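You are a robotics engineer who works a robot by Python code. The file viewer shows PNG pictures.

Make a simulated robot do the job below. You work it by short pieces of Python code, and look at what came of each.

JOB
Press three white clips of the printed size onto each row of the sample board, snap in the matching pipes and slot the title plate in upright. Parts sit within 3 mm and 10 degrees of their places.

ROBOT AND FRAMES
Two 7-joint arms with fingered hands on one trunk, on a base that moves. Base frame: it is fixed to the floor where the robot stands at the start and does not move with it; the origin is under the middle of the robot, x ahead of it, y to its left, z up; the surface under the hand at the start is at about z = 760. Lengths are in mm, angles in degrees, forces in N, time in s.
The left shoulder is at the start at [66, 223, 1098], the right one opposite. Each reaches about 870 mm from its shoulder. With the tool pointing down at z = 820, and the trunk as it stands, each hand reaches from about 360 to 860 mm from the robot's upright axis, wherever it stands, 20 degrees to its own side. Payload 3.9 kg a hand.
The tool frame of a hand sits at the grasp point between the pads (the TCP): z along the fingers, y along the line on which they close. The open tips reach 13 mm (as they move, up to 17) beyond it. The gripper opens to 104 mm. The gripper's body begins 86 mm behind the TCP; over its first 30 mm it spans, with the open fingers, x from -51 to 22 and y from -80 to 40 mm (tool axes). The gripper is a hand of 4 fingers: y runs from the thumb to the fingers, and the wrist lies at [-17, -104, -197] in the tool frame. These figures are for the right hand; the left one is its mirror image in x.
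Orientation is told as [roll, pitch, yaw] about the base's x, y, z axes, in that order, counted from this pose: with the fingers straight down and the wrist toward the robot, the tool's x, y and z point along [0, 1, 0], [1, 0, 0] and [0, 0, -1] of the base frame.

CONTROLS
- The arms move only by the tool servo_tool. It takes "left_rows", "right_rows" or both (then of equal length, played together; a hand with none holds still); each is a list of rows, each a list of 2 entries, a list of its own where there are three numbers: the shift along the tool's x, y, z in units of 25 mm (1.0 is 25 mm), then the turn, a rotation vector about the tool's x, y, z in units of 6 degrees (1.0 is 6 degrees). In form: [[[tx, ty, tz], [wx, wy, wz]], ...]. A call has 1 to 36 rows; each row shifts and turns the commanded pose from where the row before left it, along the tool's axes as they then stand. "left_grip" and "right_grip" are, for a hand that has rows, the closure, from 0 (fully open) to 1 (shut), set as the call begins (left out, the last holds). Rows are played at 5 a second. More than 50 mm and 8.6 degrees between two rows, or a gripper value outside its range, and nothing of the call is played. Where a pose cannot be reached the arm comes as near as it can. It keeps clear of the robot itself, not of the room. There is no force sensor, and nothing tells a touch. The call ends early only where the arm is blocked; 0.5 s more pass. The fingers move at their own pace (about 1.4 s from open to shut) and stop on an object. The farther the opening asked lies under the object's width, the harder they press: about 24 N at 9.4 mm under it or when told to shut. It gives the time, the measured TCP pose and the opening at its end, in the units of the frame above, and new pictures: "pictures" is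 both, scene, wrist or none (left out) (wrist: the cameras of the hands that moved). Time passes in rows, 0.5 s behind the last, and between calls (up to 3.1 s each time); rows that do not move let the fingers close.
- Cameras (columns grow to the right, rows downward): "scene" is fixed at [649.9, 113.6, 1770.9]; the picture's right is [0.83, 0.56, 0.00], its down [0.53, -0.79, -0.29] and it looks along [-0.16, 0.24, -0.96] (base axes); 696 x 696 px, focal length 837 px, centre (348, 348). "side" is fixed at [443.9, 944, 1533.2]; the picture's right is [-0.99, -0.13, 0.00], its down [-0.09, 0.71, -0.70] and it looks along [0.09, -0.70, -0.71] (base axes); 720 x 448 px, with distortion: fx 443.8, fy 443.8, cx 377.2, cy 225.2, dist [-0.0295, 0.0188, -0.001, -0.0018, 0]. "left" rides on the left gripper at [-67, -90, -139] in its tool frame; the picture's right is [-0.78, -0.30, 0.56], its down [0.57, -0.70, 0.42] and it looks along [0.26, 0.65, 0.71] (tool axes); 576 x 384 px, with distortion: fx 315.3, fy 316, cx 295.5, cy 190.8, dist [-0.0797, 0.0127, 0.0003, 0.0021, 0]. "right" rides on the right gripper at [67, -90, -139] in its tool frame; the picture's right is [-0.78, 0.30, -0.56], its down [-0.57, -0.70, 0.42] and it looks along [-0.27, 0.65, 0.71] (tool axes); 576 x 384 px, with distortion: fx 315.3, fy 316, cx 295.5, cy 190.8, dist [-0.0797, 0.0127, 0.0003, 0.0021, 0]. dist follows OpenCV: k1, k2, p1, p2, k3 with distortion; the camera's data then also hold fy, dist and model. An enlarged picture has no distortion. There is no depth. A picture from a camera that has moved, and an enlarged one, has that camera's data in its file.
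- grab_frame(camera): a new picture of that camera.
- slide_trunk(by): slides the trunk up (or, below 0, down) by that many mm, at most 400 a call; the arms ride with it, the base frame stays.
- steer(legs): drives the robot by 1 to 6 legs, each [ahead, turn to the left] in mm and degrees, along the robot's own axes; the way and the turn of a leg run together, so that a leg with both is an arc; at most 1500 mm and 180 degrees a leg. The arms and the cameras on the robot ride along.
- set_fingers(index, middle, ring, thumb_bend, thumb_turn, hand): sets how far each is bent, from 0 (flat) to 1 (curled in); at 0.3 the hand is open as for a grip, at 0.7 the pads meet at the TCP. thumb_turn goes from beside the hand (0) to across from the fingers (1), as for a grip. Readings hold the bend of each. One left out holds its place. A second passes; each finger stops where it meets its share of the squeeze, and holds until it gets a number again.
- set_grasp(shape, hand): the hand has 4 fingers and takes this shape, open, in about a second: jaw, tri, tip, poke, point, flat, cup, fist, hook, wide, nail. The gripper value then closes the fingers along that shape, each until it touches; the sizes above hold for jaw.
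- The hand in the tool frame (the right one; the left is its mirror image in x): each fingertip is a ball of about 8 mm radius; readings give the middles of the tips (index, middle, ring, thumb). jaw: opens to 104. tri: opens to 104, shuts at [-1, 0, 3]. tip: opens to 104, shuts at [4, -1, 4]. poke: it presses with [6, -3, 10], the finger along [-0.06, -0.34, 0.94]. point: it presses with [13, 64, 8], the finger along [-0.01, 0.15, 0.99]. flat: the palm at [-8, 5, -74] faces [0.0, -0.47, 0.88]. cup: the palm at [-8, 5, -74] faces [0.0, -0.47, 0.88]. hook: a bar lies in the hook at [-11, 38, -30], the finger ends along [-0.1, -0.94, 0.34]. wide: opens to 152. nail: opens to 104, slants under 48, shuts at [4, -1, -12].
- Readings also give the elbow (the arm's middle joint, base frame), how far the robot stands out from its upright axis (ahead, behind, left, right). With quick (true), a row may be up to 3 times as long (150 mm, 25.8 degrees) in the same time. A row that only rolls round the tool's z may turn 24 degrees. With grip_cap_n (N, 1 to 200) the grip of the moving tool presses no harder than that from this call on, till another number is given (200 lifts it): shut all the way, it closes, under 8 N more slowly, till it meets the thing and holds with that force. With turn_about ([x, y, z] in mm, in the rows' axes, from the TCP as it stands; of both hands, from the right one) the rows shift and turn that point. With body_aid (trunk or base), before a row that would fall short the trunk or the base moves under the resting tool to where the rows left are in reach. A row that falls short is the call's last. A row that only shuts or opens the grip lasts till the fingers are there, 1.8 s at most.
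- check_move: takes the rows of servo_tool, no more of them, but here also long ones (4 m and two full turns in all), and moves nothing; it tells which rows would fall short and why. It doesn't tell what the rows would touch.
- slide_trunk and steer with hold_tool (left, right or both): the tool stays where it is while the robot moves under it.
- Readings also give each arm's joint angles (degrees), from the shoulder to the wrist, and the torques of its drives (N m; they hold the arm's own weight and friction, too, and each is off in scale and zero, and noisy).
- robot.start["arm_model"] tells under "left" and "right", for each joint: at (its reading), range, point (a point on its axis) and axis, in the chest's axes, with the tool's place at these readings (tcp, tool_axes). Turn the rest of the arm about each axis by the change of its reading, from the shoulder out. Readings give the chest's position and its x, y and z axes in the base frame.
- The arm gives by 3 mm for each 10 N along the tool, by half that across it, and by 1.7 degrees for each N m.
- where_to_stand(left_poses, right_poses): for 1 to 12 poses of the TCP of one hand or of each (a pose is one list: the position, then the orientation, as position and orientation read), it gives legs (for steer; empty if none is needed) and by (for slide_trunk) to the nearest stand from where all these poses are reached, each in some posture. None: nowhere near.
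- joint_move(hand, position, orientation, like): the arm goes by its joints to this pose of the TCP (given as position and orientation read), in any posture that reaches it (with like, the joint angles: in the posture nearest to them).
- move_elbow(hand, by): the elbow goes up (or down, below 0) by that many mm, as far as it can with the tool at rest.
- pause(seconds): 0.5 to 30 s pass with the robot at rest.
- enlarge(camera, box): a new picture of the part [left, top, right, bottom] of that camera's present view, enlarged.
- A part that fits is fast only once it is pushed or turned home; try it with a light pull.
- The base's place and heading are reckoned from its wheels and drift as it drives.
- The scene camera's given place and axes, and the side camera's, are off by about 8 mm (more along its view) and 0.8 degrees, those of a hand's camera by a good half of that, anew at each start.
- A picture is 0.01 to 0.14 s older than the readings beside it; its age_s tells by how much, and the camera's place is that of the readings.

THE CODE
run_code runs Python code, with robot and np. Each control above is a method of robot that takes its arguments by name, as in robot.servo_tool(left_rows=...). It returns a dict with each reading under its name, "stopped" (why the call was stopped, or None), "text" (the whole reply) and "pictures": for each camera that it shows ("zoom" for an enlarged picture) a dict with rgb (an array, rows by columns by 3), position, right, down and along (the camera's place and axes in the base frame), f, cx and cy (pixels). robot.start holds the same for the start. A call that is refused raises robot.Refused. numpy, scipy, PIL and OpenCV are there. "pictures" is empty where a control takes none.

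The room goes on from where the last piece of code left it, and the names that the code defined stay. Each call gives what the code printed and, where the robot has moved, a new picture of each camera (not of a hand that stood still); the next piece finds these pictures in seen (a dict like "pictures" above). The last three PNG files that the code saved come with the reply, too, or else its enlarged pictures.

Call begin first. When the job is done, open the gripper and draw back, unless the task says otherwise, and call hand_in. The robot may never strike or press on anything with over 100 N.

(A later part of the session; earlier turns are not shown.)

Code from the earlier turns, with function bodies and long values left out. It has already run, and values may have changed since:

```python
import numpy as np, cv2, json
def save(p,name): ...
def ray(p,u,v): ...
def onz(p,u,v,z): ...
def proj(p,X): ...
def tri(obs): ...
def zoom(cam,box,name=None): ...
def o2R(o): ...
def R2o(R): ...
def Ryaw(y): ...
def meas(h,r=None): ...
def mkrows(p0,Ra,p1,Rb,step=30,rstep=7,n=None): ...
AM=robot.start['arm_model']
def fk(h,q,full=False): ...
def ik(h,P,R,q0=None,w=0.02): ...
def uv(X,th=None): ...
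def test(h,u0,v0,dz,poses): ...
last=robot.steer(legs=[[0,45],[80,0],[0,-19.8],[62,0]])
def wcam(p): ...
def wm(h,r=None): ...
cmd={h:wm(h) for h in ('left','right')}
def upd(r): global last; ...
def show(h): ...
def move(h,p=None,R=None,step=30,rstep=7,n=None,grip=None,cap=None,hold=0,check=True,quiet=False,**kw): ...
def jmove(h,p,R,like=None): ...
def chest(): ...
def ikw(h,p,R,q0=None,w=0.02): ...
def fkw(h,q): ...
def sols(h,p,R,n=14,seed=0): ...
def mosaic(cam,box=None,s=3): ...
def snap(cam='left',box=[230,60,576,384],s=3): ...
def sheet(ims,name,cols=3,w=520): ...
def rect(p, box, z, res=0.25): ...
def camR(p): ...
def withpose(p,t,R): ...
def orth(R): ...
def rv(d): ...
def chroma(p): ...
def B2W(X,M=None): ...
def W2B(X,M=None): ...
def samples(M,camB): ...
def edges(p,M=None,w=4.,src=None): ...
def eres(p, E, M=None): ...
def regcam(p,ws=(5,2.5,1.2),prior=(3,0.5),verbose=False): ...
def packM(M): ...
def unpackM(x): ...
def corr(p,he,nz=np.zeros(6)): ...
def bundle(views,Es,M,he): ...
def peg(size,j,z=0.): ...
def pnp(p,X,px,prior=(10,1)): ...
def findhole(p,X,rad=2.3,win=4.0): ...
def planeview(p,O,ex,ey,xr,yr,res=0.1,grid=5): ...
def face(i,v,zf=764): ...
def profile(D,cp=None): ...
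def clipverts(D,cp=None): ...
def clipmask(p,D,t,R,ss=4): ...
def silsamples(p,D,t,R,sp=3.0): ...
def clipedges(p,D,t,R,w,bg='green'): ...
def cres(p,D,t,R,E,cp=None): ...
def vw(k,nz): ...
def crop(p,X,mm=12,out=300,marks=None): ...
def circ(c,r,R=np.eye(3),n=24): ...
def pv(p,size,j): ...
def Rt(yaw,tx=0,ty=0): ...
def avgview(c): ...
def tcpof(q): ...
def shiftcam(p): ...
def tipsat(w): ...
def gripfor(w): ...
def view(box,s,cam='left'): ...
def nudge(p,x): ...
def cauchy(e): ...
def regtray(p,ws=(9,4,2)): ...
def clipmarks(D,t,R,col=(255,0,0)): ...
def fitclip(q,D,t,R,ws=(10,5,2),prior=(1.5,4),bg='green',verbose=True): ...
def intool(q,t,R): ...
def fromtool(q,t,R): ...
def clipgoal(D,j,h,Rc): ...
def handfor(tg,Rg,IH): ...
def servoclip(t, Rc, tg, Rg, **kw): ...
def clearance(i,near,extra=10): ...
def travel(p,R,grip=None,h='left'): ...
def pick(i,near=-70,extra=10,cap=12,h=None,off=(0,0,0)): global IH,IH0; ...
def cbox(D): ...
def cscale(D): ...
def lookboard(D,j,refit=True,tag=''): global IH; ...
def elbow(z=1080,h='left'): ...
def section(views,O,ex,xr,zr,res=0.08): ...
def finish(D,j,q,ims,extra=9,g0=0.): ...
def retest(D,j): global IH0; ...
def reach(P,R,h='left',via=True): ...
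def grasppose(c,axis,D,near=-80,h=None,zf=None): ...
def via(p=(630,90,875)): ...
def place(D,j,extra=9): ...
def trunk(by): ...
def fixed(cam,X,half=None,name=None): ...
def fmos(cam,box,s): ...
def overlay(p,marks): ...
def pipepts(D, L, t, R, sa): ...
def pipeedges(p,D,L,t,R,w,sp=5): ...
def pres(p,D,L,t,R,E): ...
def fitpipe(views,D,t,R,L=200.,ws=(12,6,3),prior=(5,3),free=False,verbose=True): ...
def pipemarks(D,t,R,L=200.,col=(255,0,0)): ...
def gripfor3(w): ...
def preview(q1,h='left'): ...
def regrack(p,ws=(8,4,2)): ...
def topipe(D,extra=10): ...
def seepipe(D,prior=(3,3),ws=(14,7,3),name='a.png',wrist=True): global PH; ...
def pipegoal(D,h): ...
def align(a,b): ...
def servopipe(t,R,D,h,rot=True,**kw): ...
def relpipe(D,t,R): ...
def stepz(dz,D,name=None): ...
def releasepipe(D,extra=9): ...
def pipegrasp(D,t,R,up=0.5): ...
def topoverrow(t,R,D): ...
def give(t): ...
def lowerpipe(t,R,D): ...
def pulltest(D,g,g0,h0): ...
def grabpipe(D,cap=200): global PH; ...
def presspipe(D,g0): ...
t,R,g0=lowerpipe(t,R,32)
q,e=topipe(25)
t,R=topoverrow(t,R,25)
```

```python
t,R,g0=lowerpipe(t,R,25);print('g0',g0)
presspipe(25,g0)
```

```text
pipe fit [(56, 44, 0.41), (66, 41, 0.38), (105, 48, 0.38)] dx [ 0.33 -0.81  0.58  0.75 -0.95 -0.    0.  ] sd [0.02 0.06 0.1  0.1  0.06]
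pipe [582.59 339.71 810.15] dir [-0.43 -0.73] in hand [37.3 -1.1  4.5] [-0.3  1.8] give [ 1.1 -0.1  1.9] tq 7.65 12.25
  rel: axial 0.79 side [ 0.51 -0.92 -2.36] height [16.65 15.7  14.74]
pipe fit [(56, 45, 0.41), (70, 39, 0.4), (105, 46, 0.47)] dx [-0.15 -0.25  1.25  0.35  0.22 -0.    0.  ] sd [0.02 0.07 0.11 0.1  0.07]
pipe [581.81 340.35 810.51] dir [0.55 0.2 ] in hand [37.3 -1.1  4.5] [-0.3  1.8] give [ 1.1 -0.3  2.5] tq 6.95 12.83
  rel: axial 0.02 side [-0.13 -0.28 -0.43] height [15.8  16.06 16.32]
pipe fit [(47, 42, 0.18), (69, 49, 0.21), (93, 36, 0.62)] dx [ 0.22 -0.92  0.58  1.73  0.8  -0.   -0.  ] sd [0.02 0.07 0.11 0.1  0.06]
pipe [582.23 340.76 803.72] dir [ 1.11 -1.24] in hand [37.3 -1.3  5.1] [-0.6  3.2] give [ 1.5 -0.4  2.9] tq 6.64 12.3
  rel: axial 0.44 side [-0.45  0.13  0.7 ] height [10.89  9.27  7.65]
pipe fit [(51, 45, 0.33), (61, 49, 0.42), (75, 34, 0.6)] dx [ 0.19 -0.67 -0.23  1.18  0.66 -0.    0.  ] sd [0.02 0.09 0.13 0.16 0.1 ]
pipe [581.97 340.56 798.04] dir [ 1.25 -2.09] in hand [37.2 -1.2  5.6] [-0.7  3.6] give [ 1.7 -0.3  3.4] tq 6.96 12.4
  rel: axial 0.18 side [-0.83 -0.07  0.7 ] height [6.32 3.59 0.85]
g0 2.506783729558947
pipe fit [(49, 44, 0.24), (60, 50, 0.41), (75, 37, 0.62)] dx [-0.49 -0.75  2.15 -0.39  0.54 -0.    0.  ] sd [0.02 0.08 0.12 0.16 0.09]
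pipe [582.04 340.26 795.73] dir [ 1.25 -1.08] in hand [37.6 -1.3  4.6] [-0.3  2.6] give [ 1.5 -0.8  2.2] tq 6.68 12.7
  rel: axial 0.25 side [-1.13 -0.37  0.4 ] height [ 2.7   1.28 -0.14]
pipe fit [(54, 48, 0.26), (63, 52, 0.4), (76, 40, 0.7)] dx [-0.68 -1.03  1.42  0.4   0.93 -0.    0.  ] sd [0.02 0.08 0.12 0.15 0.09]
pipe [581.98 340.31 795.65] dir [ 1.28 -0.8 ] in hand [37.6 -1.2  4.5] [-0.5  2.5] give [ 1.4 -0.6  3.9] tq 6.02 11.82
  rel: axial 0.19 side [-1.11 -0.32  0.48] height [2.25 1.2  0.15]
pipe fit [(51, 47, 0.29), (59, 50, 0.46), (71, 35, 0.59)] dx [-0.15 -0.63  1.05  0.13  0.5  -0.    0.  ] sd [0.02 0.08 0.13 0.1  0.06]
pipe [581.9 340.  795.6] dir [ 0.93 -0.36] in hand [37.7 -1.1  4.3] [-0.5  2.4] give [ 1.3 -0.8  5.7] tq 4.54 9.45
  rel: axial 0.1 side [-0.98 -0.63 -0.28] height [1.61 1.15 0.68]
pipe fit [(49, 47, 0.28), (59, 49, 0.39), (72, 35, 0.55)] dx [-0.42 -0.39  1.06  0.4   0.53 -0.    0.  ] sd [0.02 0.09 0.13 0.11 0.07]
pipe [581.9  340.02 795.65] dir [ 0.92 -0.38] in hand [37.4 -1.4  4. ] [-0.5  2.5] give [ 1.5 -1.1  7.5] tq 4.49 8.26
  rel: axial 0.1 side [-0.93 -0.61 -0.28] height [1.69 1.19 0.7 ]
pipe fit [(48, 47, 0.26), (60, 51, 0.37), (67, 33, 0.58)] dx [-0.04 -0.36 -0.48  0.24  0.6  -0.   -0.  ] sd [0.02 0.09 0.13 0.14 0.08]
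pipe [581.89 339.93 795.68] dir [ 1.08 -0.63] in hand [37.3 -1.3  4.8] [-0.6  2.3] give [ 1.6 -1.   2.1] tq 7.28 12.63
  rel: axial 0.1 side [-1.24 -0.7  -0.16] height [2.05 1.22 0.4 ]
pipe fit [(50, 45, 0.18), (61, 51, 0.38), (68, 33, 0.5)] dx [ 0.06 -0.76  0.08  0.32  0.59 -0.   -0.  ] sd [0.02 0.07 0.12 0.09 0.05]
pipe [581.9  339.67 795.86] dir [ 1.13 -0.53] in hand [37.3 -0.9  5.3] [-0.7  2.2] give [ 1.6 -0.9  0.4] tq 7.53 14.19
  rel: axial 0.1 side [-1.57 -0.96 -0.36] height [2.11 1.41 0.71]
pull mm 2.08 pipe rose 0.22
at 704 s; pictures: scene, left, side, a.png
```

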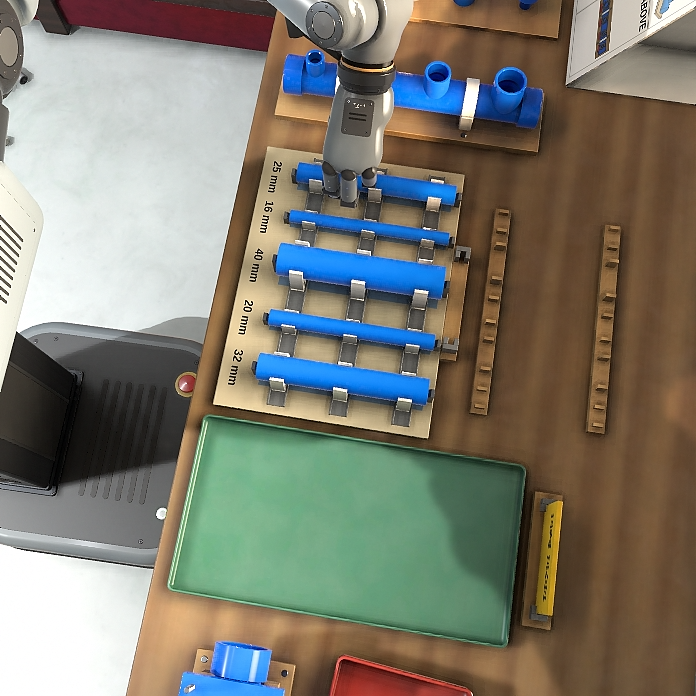

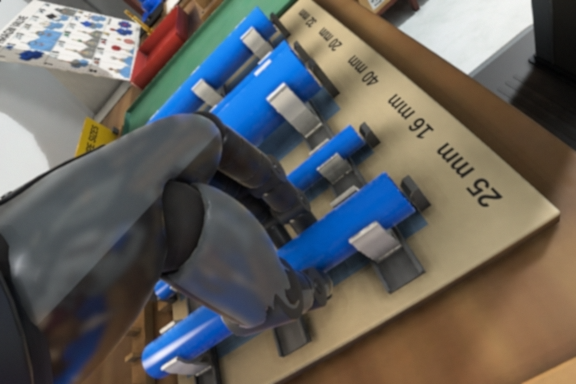

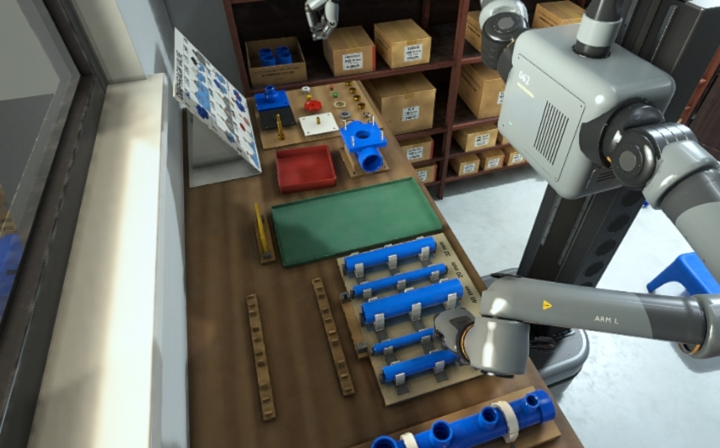

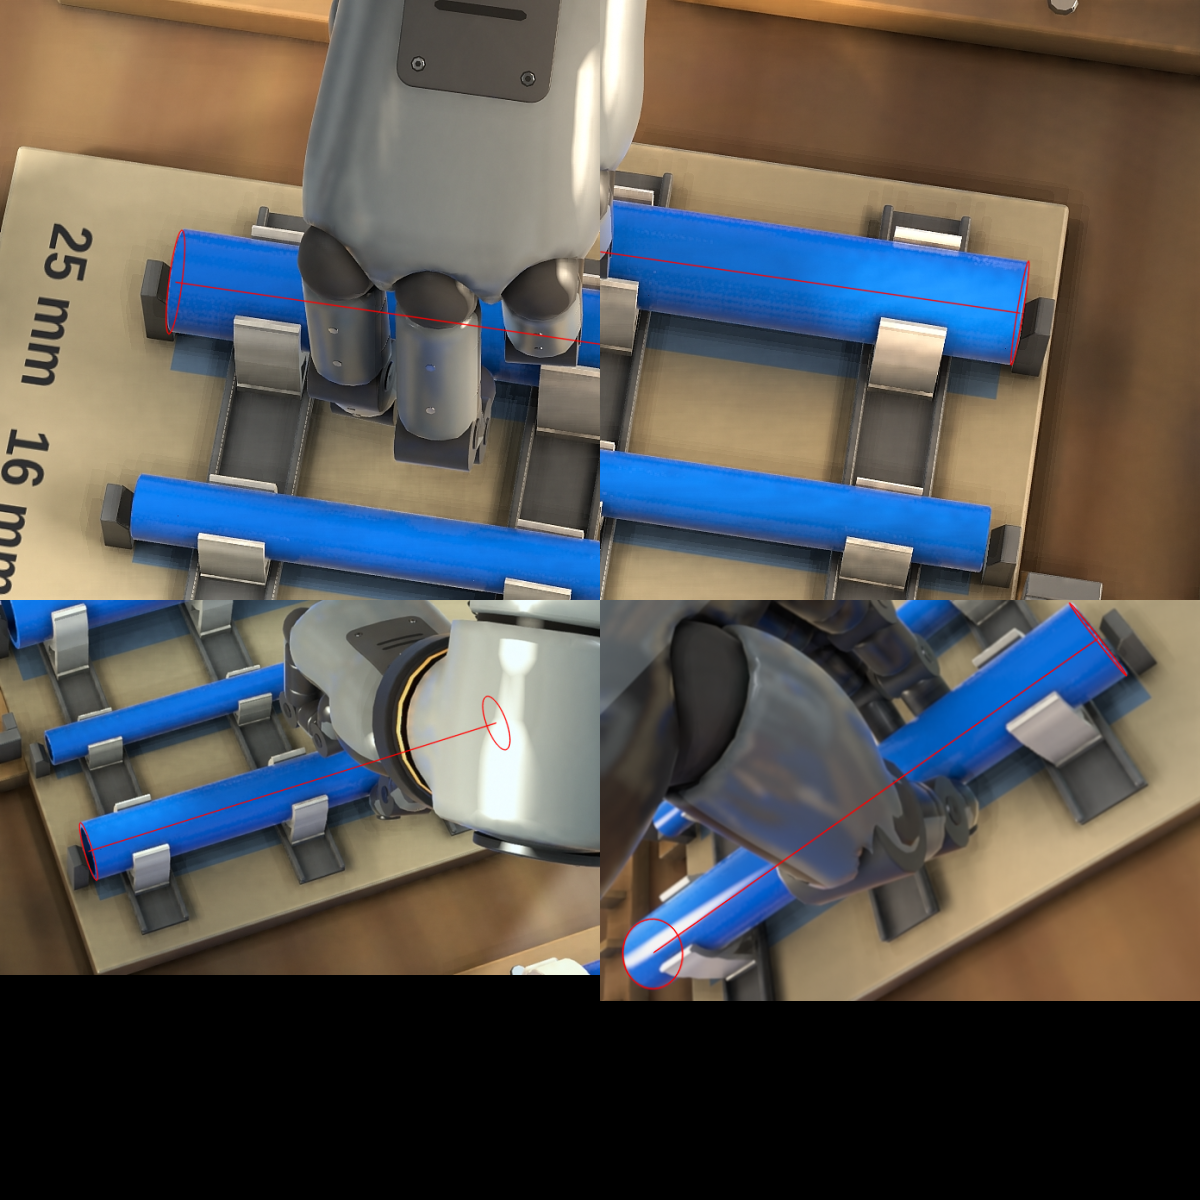

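```python
import inspect
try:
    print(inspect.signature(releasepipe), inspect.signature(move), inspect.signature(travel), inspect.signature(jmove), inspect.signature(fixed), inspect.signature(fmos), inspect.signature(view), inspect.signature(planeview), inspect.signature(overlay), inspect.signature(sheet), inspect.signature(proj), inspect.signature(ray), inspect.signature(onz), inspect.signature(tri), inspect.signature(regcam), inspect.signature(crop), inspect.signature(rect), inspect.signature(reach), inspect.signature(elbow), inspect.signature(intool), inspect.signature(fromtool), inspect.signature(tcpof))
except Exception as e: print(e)
releasepipe(25,extra=8)
show('left')
```

```text
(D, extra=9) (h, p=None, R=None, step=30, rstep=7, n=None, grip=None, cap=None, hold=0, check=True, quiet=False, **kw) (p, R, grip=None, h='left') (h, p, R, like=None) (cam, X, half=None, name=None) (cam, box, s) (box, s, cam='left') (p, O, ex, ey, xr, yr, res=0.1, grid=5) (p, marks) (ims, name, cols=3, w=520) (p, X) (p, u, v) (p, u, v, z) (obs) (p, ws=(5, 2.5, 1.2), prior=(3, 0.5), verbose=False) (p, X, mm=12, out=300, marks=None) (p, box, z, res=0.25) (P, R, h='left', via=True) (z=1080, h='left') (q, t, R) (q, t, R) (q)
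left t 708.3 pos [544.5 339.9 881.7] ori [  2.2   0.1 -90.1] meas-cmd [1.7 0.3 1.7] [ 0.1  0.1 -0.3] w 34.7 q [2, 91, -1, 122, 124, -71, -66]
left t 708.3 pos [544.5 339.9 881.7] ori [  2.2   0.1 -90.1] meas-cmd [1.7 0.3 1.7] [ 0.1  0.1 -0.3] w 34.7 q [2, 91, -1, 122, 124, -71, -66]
at 708 s; pictures: scene, left, side
```

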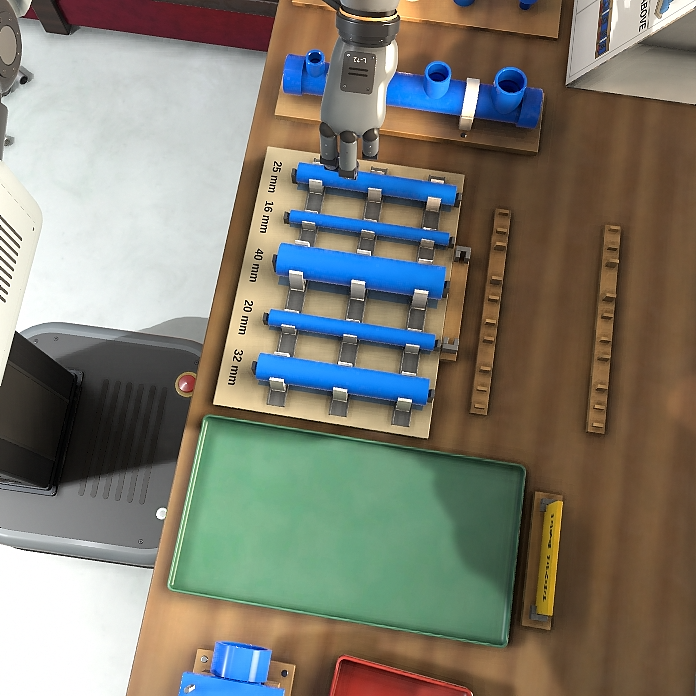

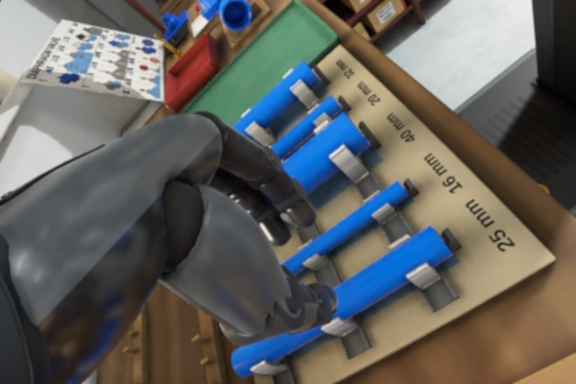

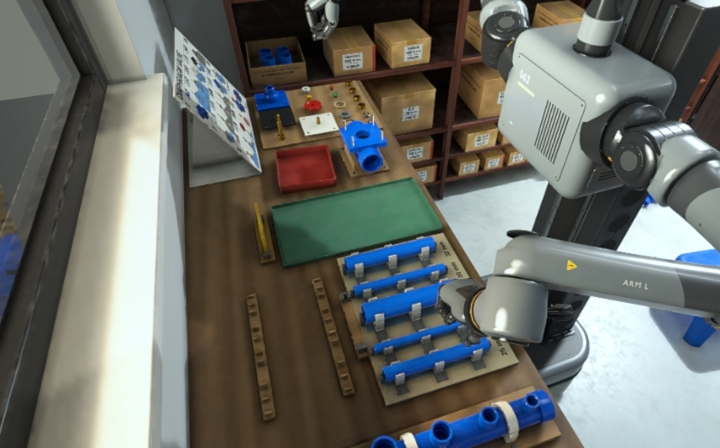

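```python
pa=fixed('scene',[848,-75,790],half=70)
pb=fixed('side',[848,-75,790],half=45)
pc=fixed('scene',[706,216,775],half=70)
pd=fixed('side',[706,216,775],half=45)
for n,p in zip('abcd',(pa,pb,pc,pd)): print(n,p['rgb'].shape,p.keys())
from PIL import Image
sheet([pa['rgb'],pb['rgb']],'pl1.png',cols=2,w=750)
sheet([pc['rgb'],pd['rgb']],'pl2.png',cols=2,w=750)
```

```text
a (696, 696, 3) dict_keys(['position', 'right', 'down', 'along', 'f', 'cx', 'cy', 'age_s', 'rgb', 'cam'])
b (450, 720, 3) dict_keys(['position', 'right', 'down', 'along', 'f', 'cx', 'cy', 'age_s', 'rgb', 'cam'])
c (696, 696, 3) dict_keys(['position', 'right', 'down', 'along', 'f', 'cx', 'cy', 'age_s', 'rgb', 'cam'])
d (450, 720, 3) dict_keys(['position', 'right', 'down', 'along', 'f', 'cx', 'cy', 'age_s', 'rgb', 'cam'])
at 708 s; pictures: pl1.png, pl2.png
```

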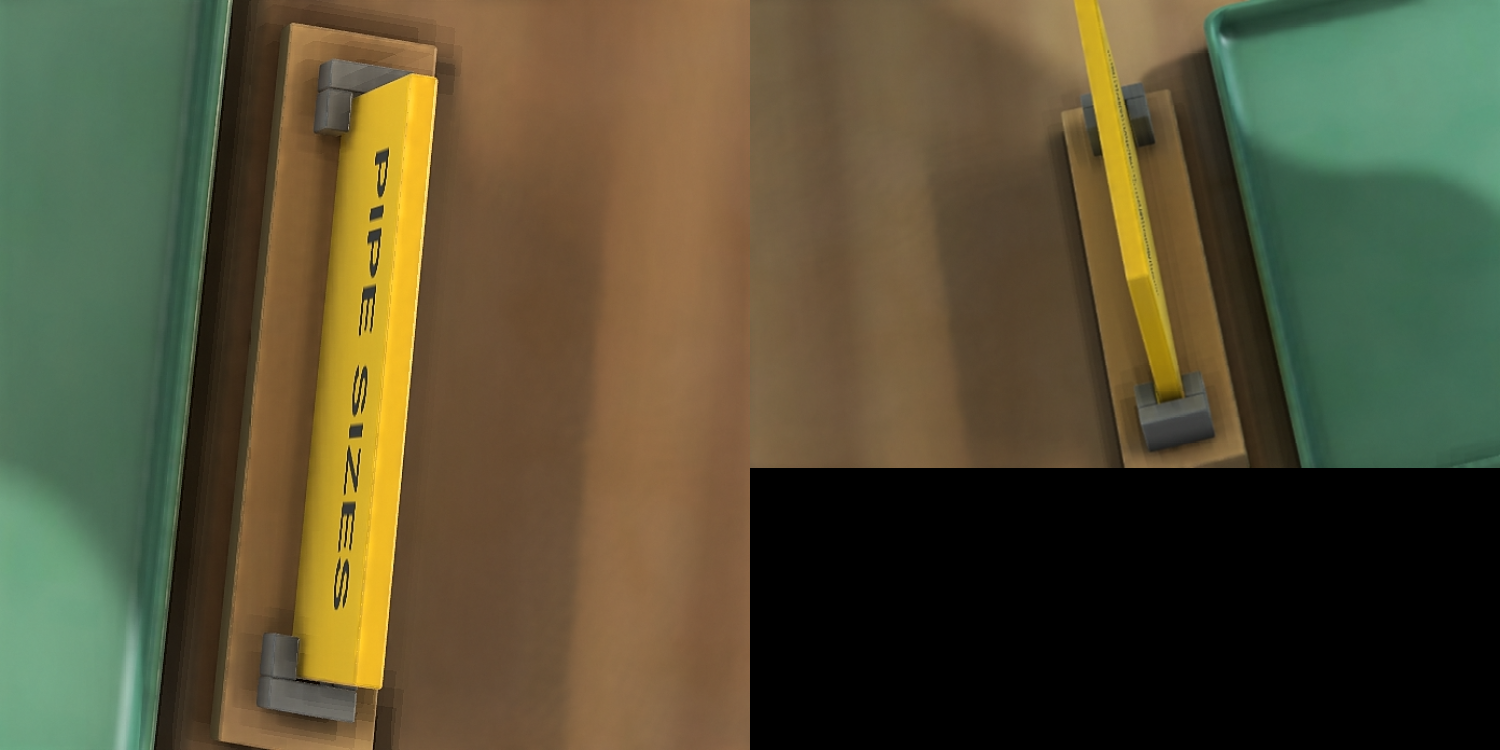

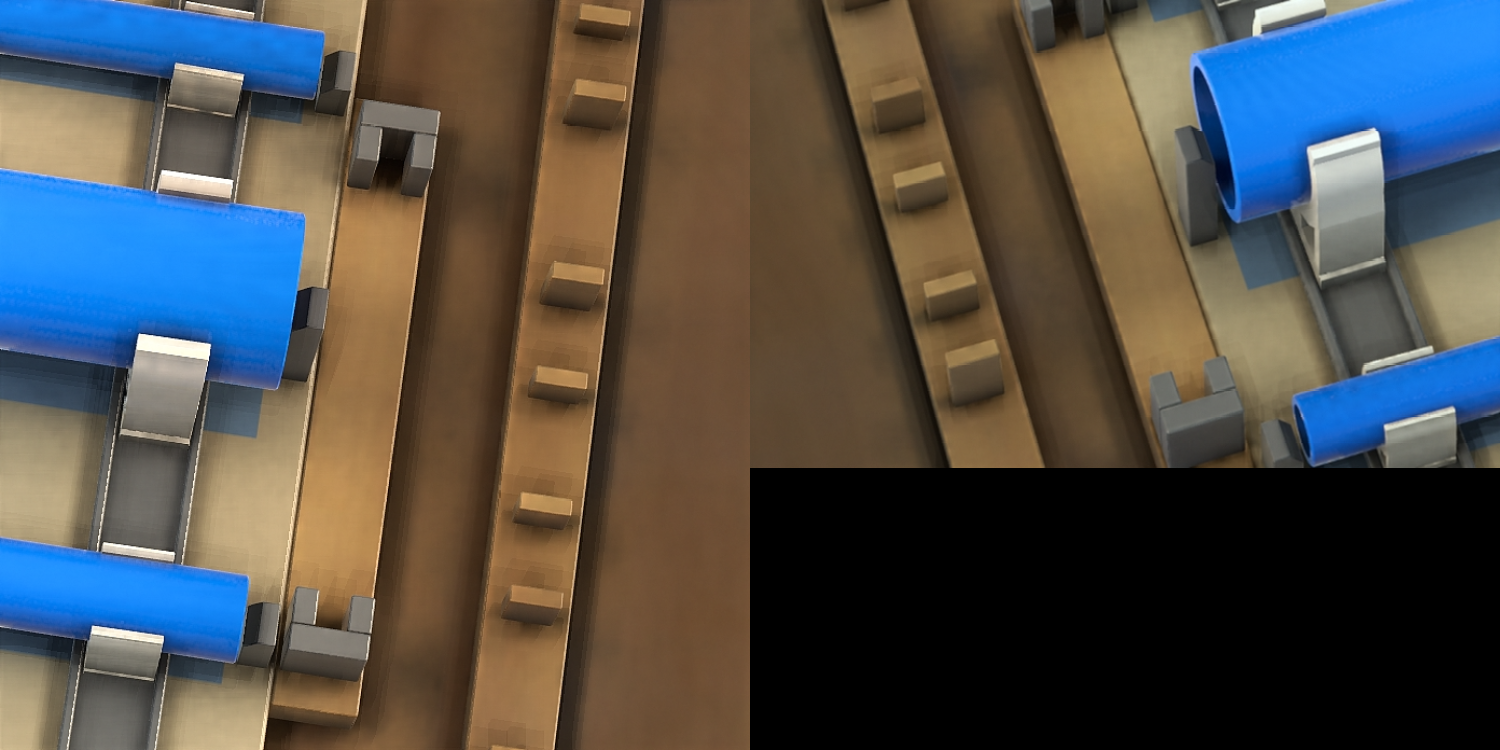

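```python
from PIL import ImageDraw
def gcrop(p,u0,v0,hw,S=10,step=10):
    im=Image.fromarray(p['rgb']).crop((u0-hw,v0-hw,u0+hw,v0+hw)).resize((2*hw*S,2*hw*S),Image.BICUBIC)
    d=ImageDraw.Draw(im)
    for u in range((u0-hw)//step*step+step,u0+hw,step):
        x=(u-(u0-hw)+0.5)*S; d.line([(x,0),(x,8)],fill=(255,0,0)); d.text((x+2,8),str(u),fill=(255,255,255))
        for v in range((v0-hw)//step*step+step,v0+hw,step):
            y=(v-(v0-hw)+0.5)*S; d.ellipse([x-1,y-1,x+1,y+1],fill=(255,0,0))
    for v in range((v0-hw)//step*step+step,v0+hw,step):
        y=(v-(v0-hw)+0.5)*S; d.line([(0,y),(8,y)],fill=(255,0,0)); d.text((10,y-5),str(v),fill=(255,255,255))
    return np.array(im)
sA=fixed('scene',[706,280,785],half=58); sB=fixed('scene',[706,150,785],half=58)
dA=fixed('side',[706,280,785],half=37); dB=fixed('side',[706,150,785],half=37)
print(sA['f'],dA['f'],dA['rgb'].shape)
ims=[]
for p,X in ((sA,[706,280,785]),(sB,[706,150,785]),(dA,[706,280,785]),(dB,[706,150,785])):
    uv=proj(p,np.array(X,float)); print(uv)
    ims.append(gcrop(p,int(uv[0]),int(uv[1]),70,S=5))
sheet(ims,'pl1.png',cols=2,w=700)
```

```text
5022.7 4304.7 (450, 720, 3)
[345.55 346.06]
[348.01 345.62]
[355.72 225.71]
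[363.17 225.52]
at 708 s; pictures: pl1.png
```

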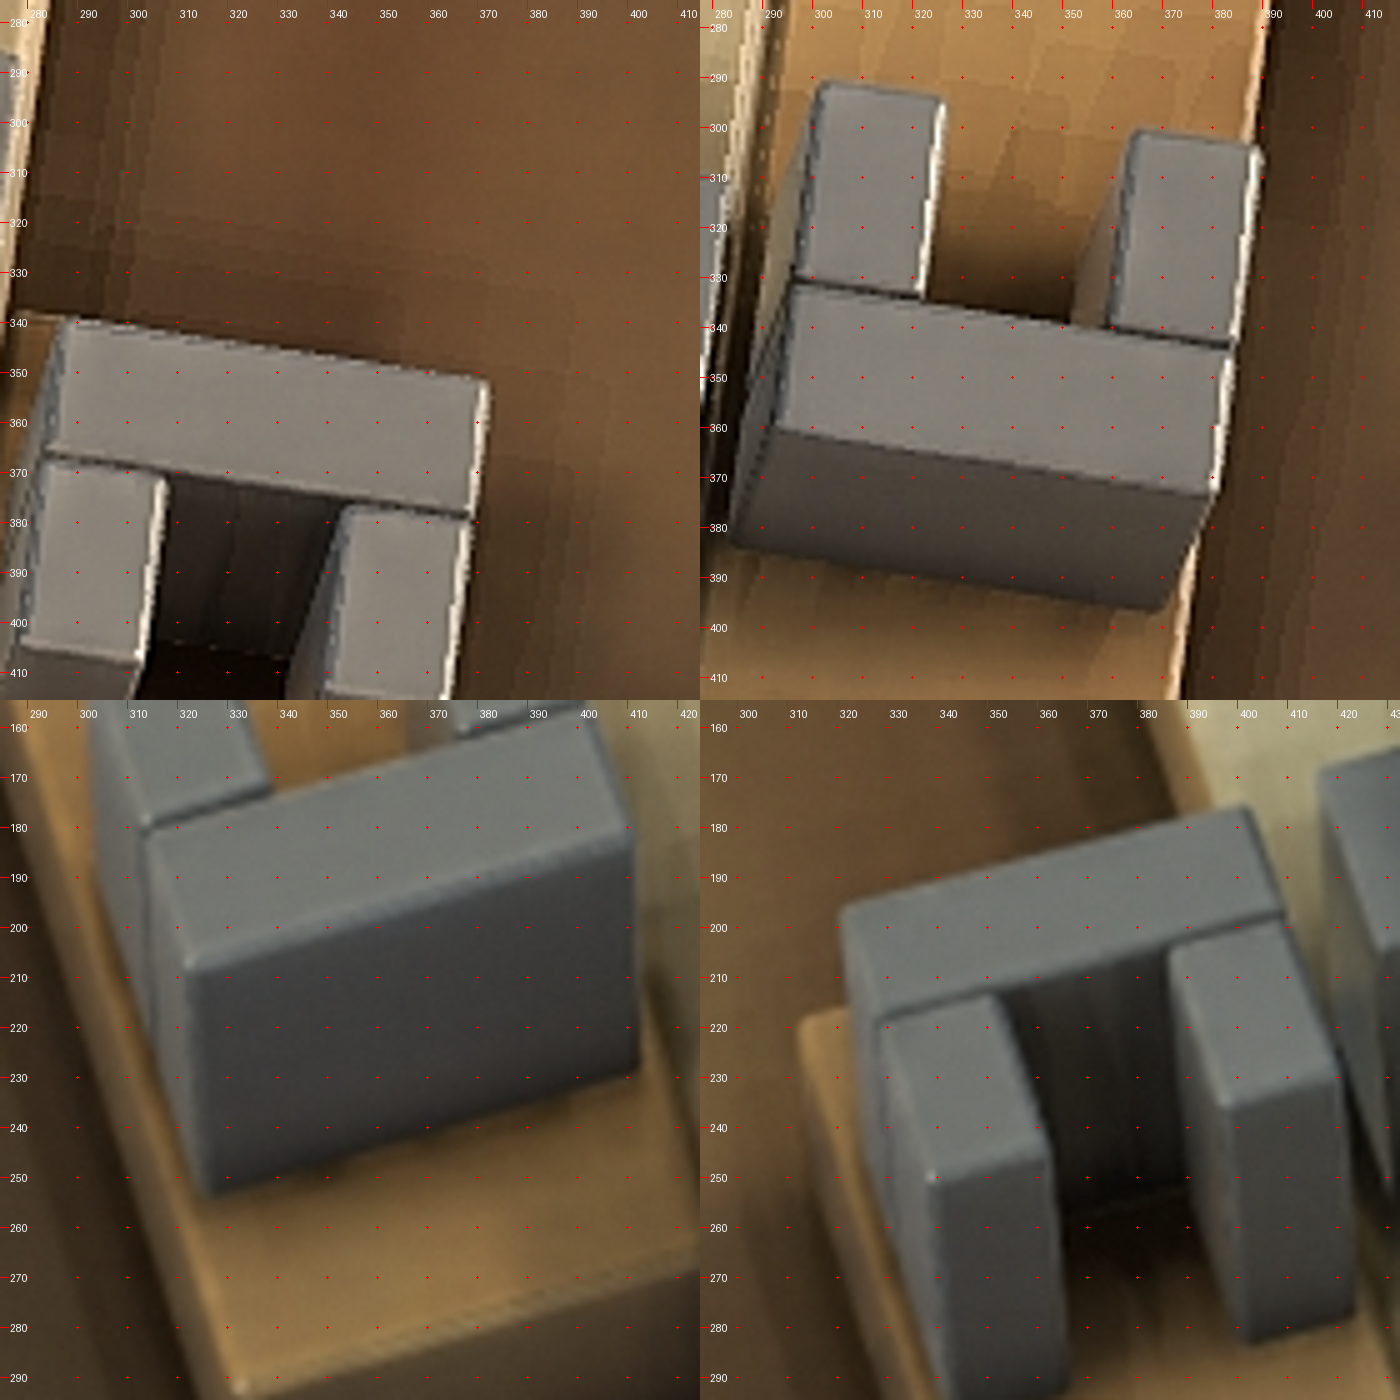

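```python
from scipy.optimize import least_squares
# model params: u0,v0,yaw,Lh,g,t,c,e,zt,zb
def slotpt(P,su,kind_u,sv,kind_v,top=True):
    u0,v0,yaw,Lh,g,t,c,e,zt,zb=P
    a=su*(g if kind_u=='i' else g+t)
    b=sv*{'j':Lh,'c':Lh-c,'e':Lh+e}[kind_v]
    y=np.radians(yaw)
    return np.array([u0+a*np.cos(y)-b*np.sin(y),v0+a*np.sin(y)+b*np.cos(y),zt if top else zb])
OB=[(sA,(-1,'o',1,'e'),(287.5,338.5)),(sA,(1,'o',1,'e'),(372.5,351.5)),(sA,(-1,'o',1,'j'),(283,366.5)),(sA,(1,'o',1,'j'),(368.5,378.5)),(sA,(-1,'i',1,'j'),(307.5,370.5)),(sA,(1,'i',1,'j'),(342.5,376)),(sA,(-1,'i',1,'c'),(303,408.5)),(sA,(-1,'o',1,'c'),(278,404.5)),
(dA,(1,'o',1,'e'),(322,208)),(dA,(-1,'o',1,'e'),(411.5,182)),(dA,(1,'o',1,'j'),(313,179.5)),(dA,(1,'i',1,'j'),(339,172.5)),(dA,(1,'o',1,'e',False),(325,254)),(dA,(-1,'o',1,'e',False),(413,228.5)),
(sB,(-1,'o',-1,'c'),(301,290.5)),(sB,(-1,'i',-1,'c'),(327,294.5)),(sB,(1,'i',-1,'c'),(363.5,300)),(sB,(1,'o',-1,'c'),(390,303.5)),(sB,(-1,'o',-1,'j'),(296,330.5)),(sB,(-1,'i',-1,'j'),(322.5,334)),(sB,(1,'i',-1,'j'),(359,339.5)),(sB,(1,'o',-1,'j'),(385,343.5)),(sB,(-1,'o',-1,'e'),(292,360.5)),(sB,(1,'o',-1,'e'),(381.5,373.5)),(sB,(-1,'o',-1,'e',False),(283.5,383.5)),(sB,(1,'o',-1,'e',False),(370,397)),
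(dB,(1,'o',-1,'e'),(320,195.5)),(dB,(-1,'o',-1,'e'),(402.5,175.5)),(dB,(1,'o',-1,'j'),(327,218.5)),(dB,(-1,'o',-1,'j'),(409.5,197)),(dB,(1,'i',-1,'j'),(351.5,212.5)),(dB,(-1,'i',-1,'j'),(386,203.5)),(dB,(1,'o',-1,'c'),(338,250)),(dB,(1,'i',-1,'c'),(362,243.5)),(dB,(-1,'i',-1,'c'),(397,235.5)),(dB,(-1,'o',-1,'c'),(421,229.5)),(dB,(-1,'i',-1,'c',False),(401.5,283.5)),(dB,(-1,'o',-1,'c',False),(424,277))]
def resS(P): return np.concatenate([proj(p,slotpt(P,*k))-np.array(uv) for p,k,uv in OB])
s=least_squares(resS,[706,216,0.6,60,3.5,5,8,6,785,770])
SL=s.x; print(np.round(SL,2)); print(np.round(resS(SL).reshape(-1,2),1).tolist())
print('in board frame',W2B(np.array([SL[0],SL[1],SL[8]])))
sC=fixed('scene',[848,-15,800],half=58); sD=fixed('scene',[848,-135,800],half=58)
dC=fixed('side',[848,-15,800],half=37); dD=fixed('side',[848,-135,800],half=37)
ims=[]
for p,X in ((sC,[848,-15,800]),(sD,[848,-135,800]),(dC,[848,-15,800]),(dD,[848,-135,800])):
    uv=proj(p,np.array(X,float)); print(uv)
    ims.append(gcrop(p,int(uv[0]),int(uv[1]),117,S=3,step=20))
sheet(ims,'pl1.png',cols=2,w=702)
```

```text
[703.4  210.45   0.69  60.63   3.72   5.17   8.41   6.2  790.18 772.75]
[[0.4, 0.7], [1.1, 0.5], [1.1, 0.3], [1.4, 1.2], [1.5, 0.0], [2.5, -0.1], [0.9, -0.4], [0.9, -0.2], [1.4, -0.3], [1.6, -0.4], [1.3, 0.1], [1.4, -0.4], [1.3, -0.4], [1.8, -0.8], [1.8, 0.3], [1.5, 0.3], [2.0, 0.5], [1.2, 1.0], [1.3, 0.2], [0.5, 0.7], [1.1, 1.0], [0.9, 1.0], [1.2, -0.3], [0.5, 0.5], [0.6, 0.6], [1.4, 0.7], [1.7, 0.3], [1.0, -1.0], [2.2, 0.3], [1.8, 0.4], [1.6, 0.1], [1.5, 0.1], [1.3, 0.4], [1.4, 0.6], [1.0, -0.5], [0.9, -0.8], [0.6, 0.2], [1.7, 0.4]]
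in board frame [120.08  -7.45  18.18]
[345.34 348.08]
[347.56 345.09]
[360.88 224.34]
[359.5  226.15]
at 708 s; pictures: pl1.png
```

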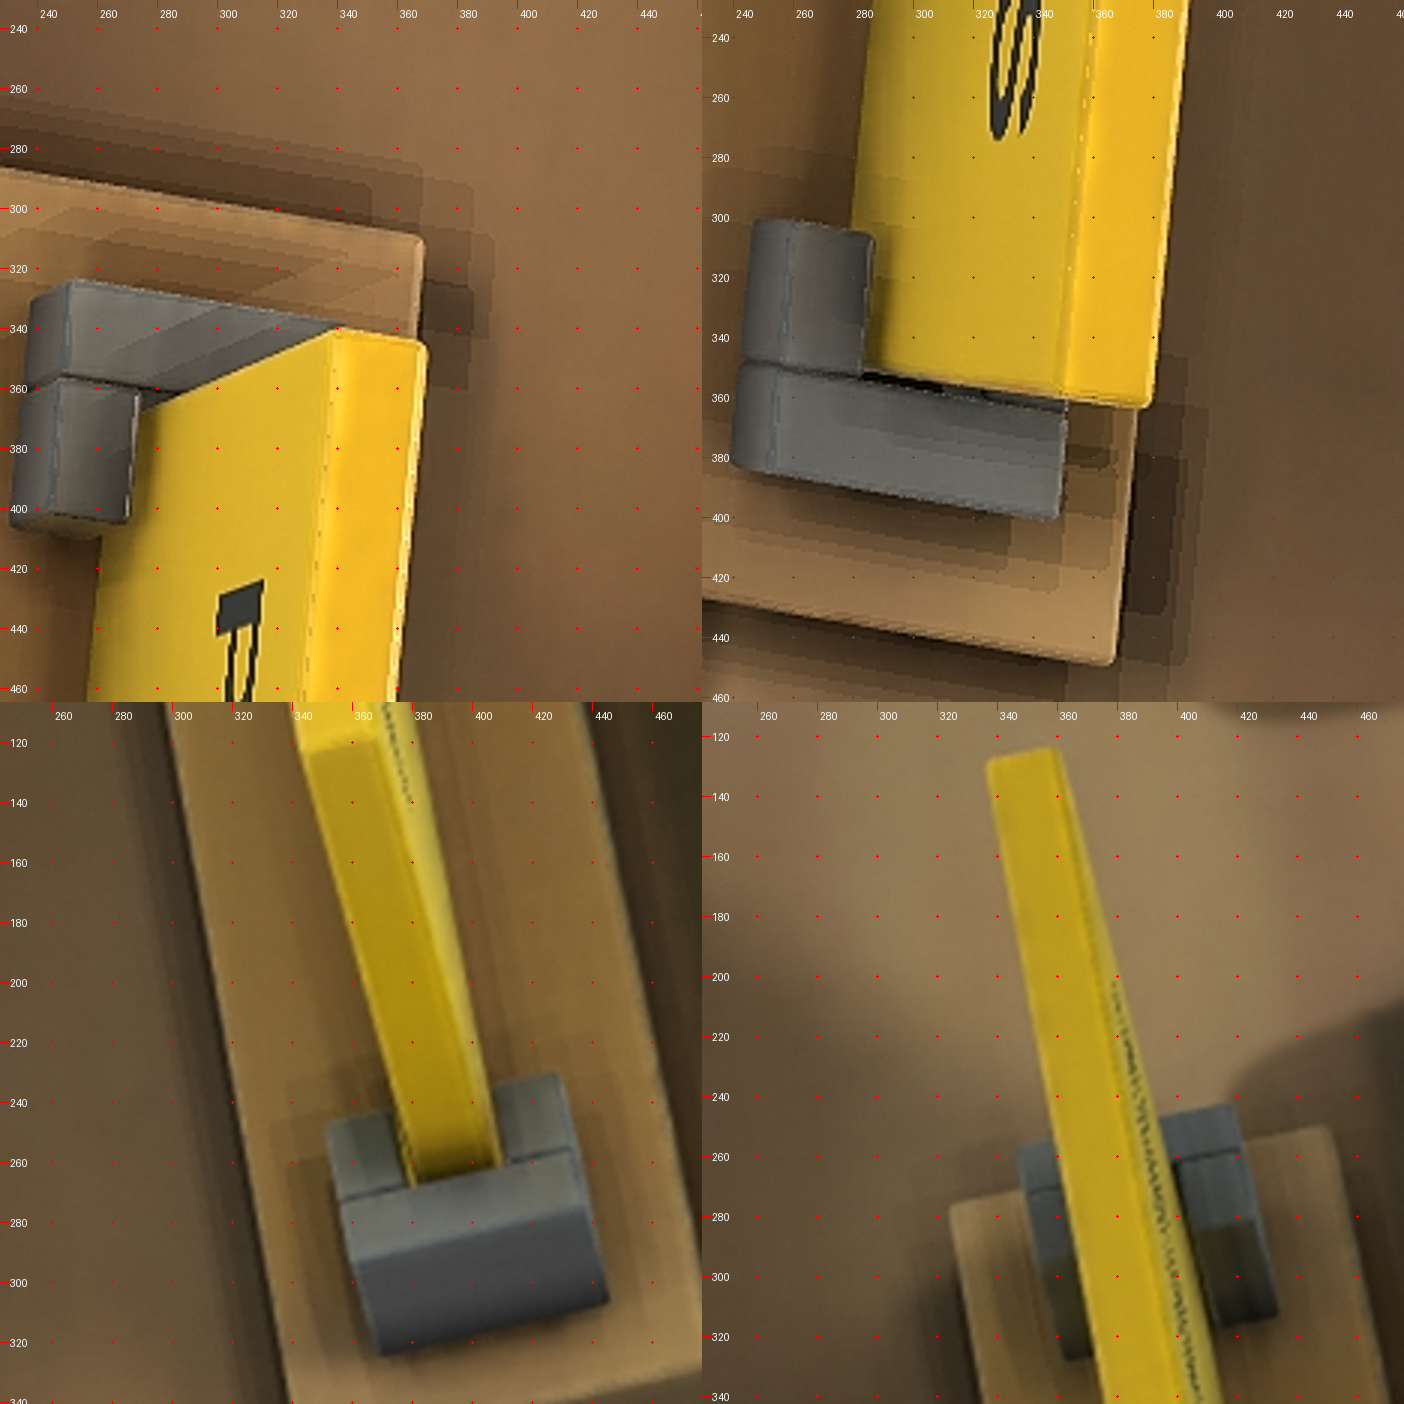

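```python
OB2=[(sC,(-1,'o',1,'e'),(251.5,323.5)),(sC,(-1,'o',1,'j'),(247,355.5)),(sC,(-1,'i',1,'j'),(275,360)),(sC,(-1,'i',1,'c'),(270.5,405)),(sC,(-1,'o',1,'c'),(243,401)),
(sD,(-1,'o',-1,'c'),(259,301)),(sD,(-1,'i',-1,'c'),(287.5,305)),(sD,(-1,'o',-1,'j'),(254.5,348)),(sD,(-1,'i',-1,'j'),(283.5,352)),(sD,(-1,'o',-1,'e'),(251,386)),(sD,(1,'o',-1,'e'),(348,401)),(sD,(1,'o',-1,'j'),(352,365)),
(dC,(1,'o',1,'c'),(351.5,247)),(dC,(1,'o',1,'j'),(356.5,273)),(dC,(1,'o',1,'e'),(361,293)),(dC,(-1,'o',1,'e'),(438,273)),(dC,(-1,'o',1,'j'),(433.5,255)),(dC,(-1,'o',1,'c'),(428,229.5)),(dC,(1,'o',1,'e',False),(369.5,324.5)),(dC,(-1,'o',1,'e',False),(446,306.5)),
(dD,(1,'o',-1,'e'),(346.5,256)),(dD,(-1,'o',-1,'e'),(419,242)),(dD,(-1,'o',-1,'j'),(422,258)),(dD,(-1,'o',-1,'c'),(426,280.5)),(dD,(-1,'o',-1,'c',False),(434,313))]
def resS2(P): return np.concatenate([proj(p,slotpt(P,*k))-np.array(uv) for p,k,uv in OB2])
s=least_squares(resS2,[845,-75,0.6,60,3.5,5,8,6,785,770]); SH=s.x; print(np.round(SH,2)); print(np.round(resS2(SH).reshape(-1,2),1).tolist())
PC=[((sC,(338,340)),(dC,(367.5,118))),((sC,(370.5,344)),(dC,(343,124))),((sD,(349,359.5)),(dD,(359.5,122.5))),((sD,(379,363.5)),(dD,(336,127)))]
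for a,b in PC:
    print(tri([(a[0],*a[1]),(b[0],*b[1])]))
```

```text
[843.63 -77.68   0.63  60.51   3.9    5.02   8.45   6.4  782.35 771.24]
[[0.6, -0.6], [1.8, 0.9], [0.1, 0.7], [0.3, 0.2], [1.4, -0.1], [1.2, -0.0], [-0.1, 0.6], [1.0, 0.5], [-0.7, 1.1], [0.9, -1.4], [1.0, 0.2], [0.4, 0.0], [0.6, -0.4], [0.5, -0.2], [-0.4, -0.1], [0.8, 1.8], [1.3, -0.1], [1.5, -0.7], [0.0, -0.1], [1.0, -0.1], [1.1, 0.6], [0.4, -0.6], [0.8, 0.3], [1.4, 0.3], [1.5, -0.5]]
(array([840.29, -17.99, 829.77]), [0.42427134792626275, 0.42427134792646354])
(array([845.91, -17.68, 829.92]), [0.22109123532529004, 0.221091235325331])
(array([ 841.78, -137.76,  830.29]), [0.07729120715455803, 0.07729120715463864])
(array([ 847.17, -137.54,  830.46]), [0.27893770032938175, 0.27893770032964943])
at 708 s; pictures: none, as the robot has not moved
```

```python
q0=np.array(last['left_joint angles'])
for P,y in (((680,250,980),-60),((720,120,960),0),((844,-108,900),0.65),((844,-108,815),0.65),((704,180,900),0.69),((704,180,817),0.69)):
    q,e=ikw('left',P,y,q0); print(P,y,q.round(),round(e,2),fkw('left',q)[2][3].round()); q0=q
print(np.array(AM['left']['range']).round().tolist())
```

```text
(680, 250, 980) -60 [ 43.  70. -23. 114.  97. -75. -15.] 0.0 [ 349.  510. 1064.]
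(720, 120, 960) 0 [ 67.  54. -58. 118.  50. -86.  72.] 0.0 [ 444.  434. 1081.]
(844, -108, 900) 0.65 [ 96.   3. -88.  47.  66. -63.  71.] 0.0 [ 494.  159. 1121.]
(844, -108, 815) 0.65 [ 88.  -4. -94.  38.  64. -56.  73.] 0.0 [ 482.  140. 1074.]
(704, 180, 900) 0.69 [ 100.   72. -108.  126.   53.  -55.   90.] 0.0 [ 400.  461. 1214.]
(704, 180, 817) 0.69 [  90.   66. -111.  121.   38.  -52.   98.] 0.0 [ 422.  455. 1171.]
[[-66.0, 170.0], [-23.0, 147.0], [-147.0, 147.0], [2.0, 144.0], [-164.0, 164.0], [-115.0, 115.0], [-172.0, 172.0]]
at 708 s; pictures: none, as the robot has not moved
```

```python
move('left',[560,400,990],-88)
scm=fmos('scene',[210,130,660,450],4); sdm=fmos('side',[220,230,530,430],5)
for D in (25,16,40,20,32):
    _,_,t,R=fitpipe([scm,sdm],D-0.2,*pipegoal(D,0),199.6); print(D); relpipe(D,t,R)
```

```text
left t 709.8 pos [563.2 402.1 993.7] ori [ -0.3  -0.2 -88.1] meas-cmd [3.2 2.1 3.7] [-0.2  0.3 -0.1] w 34.7 q [12, 95, 5, 108, 135, -88, -65]
pipe fit [(172, 95, 0.48), (113, 49, 0.25)] dx [ 0.03 -0.07  0.41 -0.04 -0.13 -0.    0.  ] sd [0.05 0.05 0.09 0.1  0.05]
25
  rel: axial 0.03 side [ 0.1  -0.07 -0.24] height [0.36 0.41 0.46]
pipe fit [(211, 93, 0.32), (176, 66, 0.65)] dx [ 0.11 -0.03  0.53 -0.02  0.13 -0.   -0.  ] sd [0.05 0.05 0.1  0.09 0.04]
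16
  rel: axial 0.11 side [-0.2  -0.03  0.13] height [0.51 0.53 0.56]
pipe fit [(160, 94, 0.34), (95, 38, 0.47)] dx [ 0.03 -0.02  0.59 -0.05  0.17 -0.    0.  ] sd [0.04 0.05 0.1  0.11 0.05]
40
  rel: axial 0.03 side [-0.25 -0.02  0.2 ] height [0.52 0.59 0.65]
pipe fit [(200, 93, 0.57), (166, 84, 0.26)] dx [ 0.1   0.02  0.3  -0.18 -0.02 -0.    0.  ] sd [0.05 0.04 0.09 0.09 0.04]
20
  rel: axial 0.1 side [ 0.05  0.02 -0.  ] height [0.06 0.3  0.53]
pipe fit [(167, 96, 0.38), (167, 91, 0.25)] dx [ 0.08 -0.07  0.31 -0.12  0.16 -0.    0.  ] sd [0.04 0.04 0.09 0.08 0.04]
32
  rel: axial 0.08 side [-0.28 -0.07  0.14] height [0.16 0.31 0.47]
at 710 s; pictures: scene, left, side, 2262_zoom.png, 2263_zoom.png, 2264_zoom.png
```

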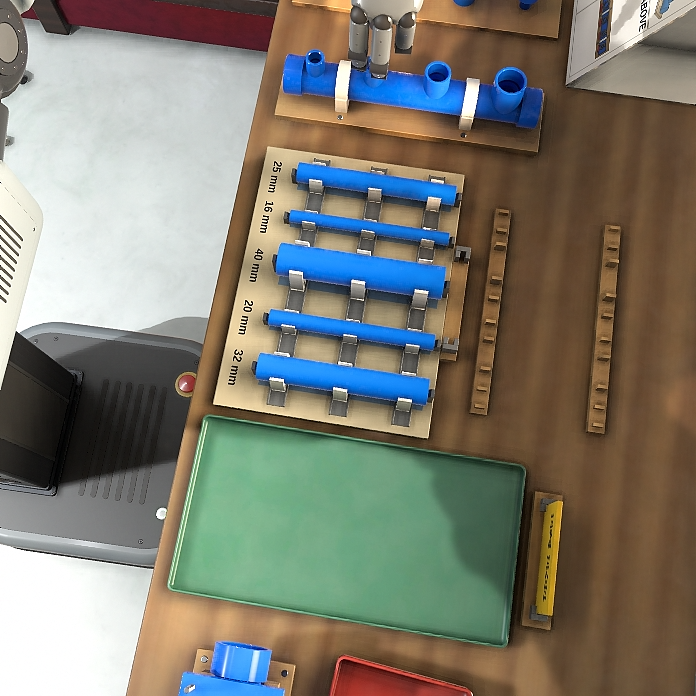

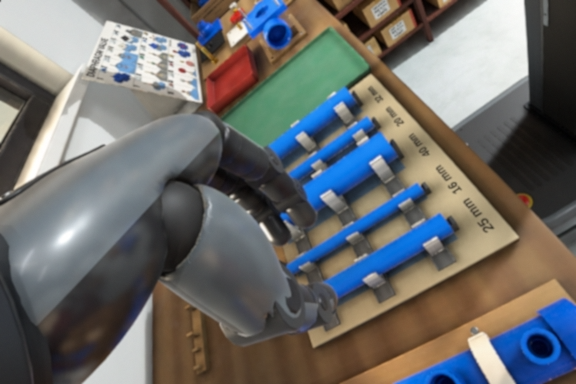

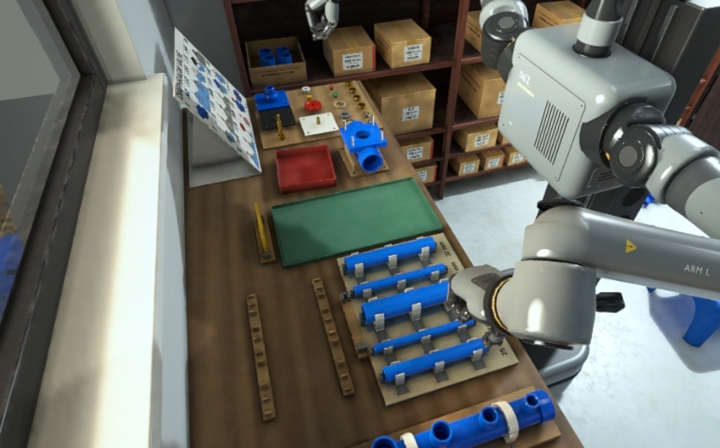

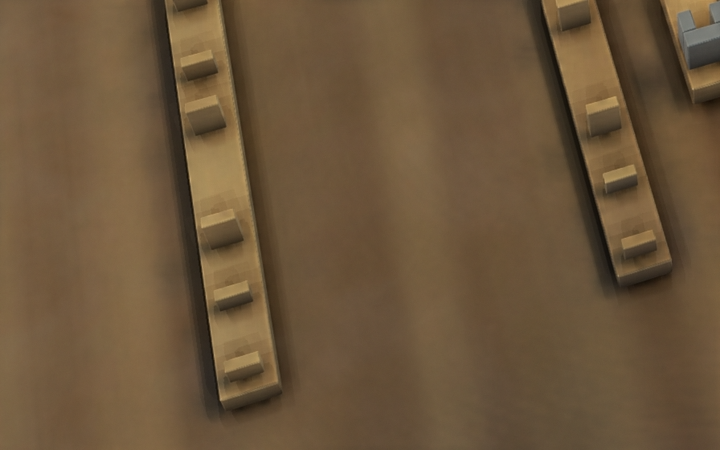

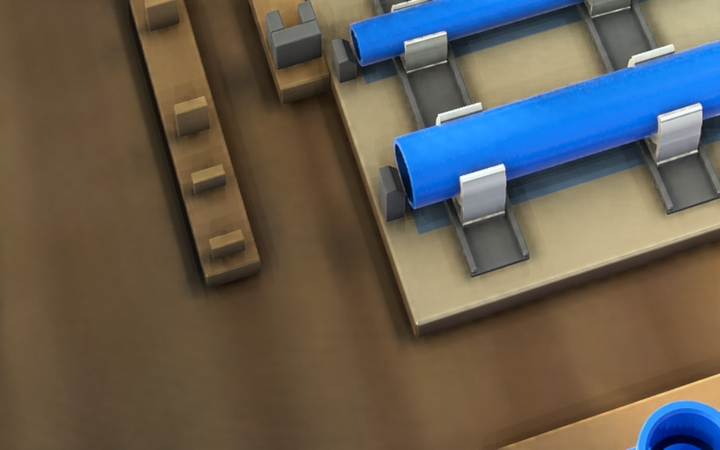

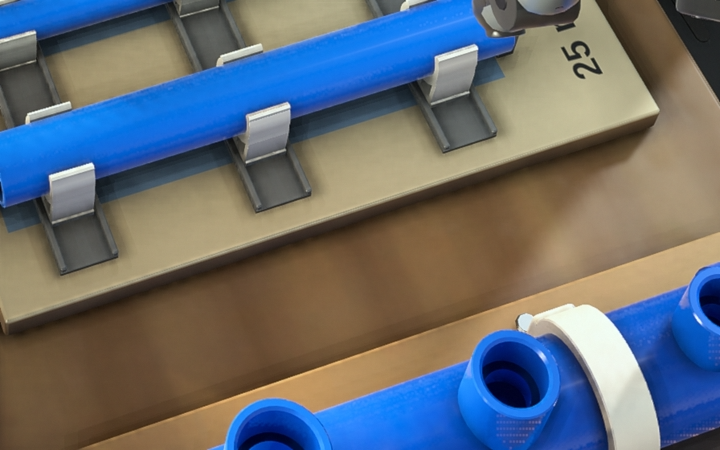

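```python
move('left',[680,250,980],-60)
move('left',[704,180,900],0.69)
print(last['left_elbow'],last['left_fingertips'])
```

```text
left t 711.9 pos [682.  249.9 981.5] ori [ -0.5  -0.1 -59.9] meas-cmd [ 2.  -0.1  1.5] [-0.3  0.4  0.1] w 34.7 q [47, 73, -27, 113, 100, -73, -15]
left t 714.1 pos [703.7 180.1 901.7] ori [-0.1  0.2  0.9] meas-cmd [-0.3  0.1  1.7] [-0.1  0.2  0.2] w 34.7 q [50, 59, -50, 123, 42, -83, 67]
[156.0, 595.1, 1030.6] [[-8.5, 24.6, 3.7], [11.1, 25.1, 3.9], [29.2, -6.7, -54.1], [0.2, -25.9, 2.9]]
at 714 s; pictures: scene, left, side
```

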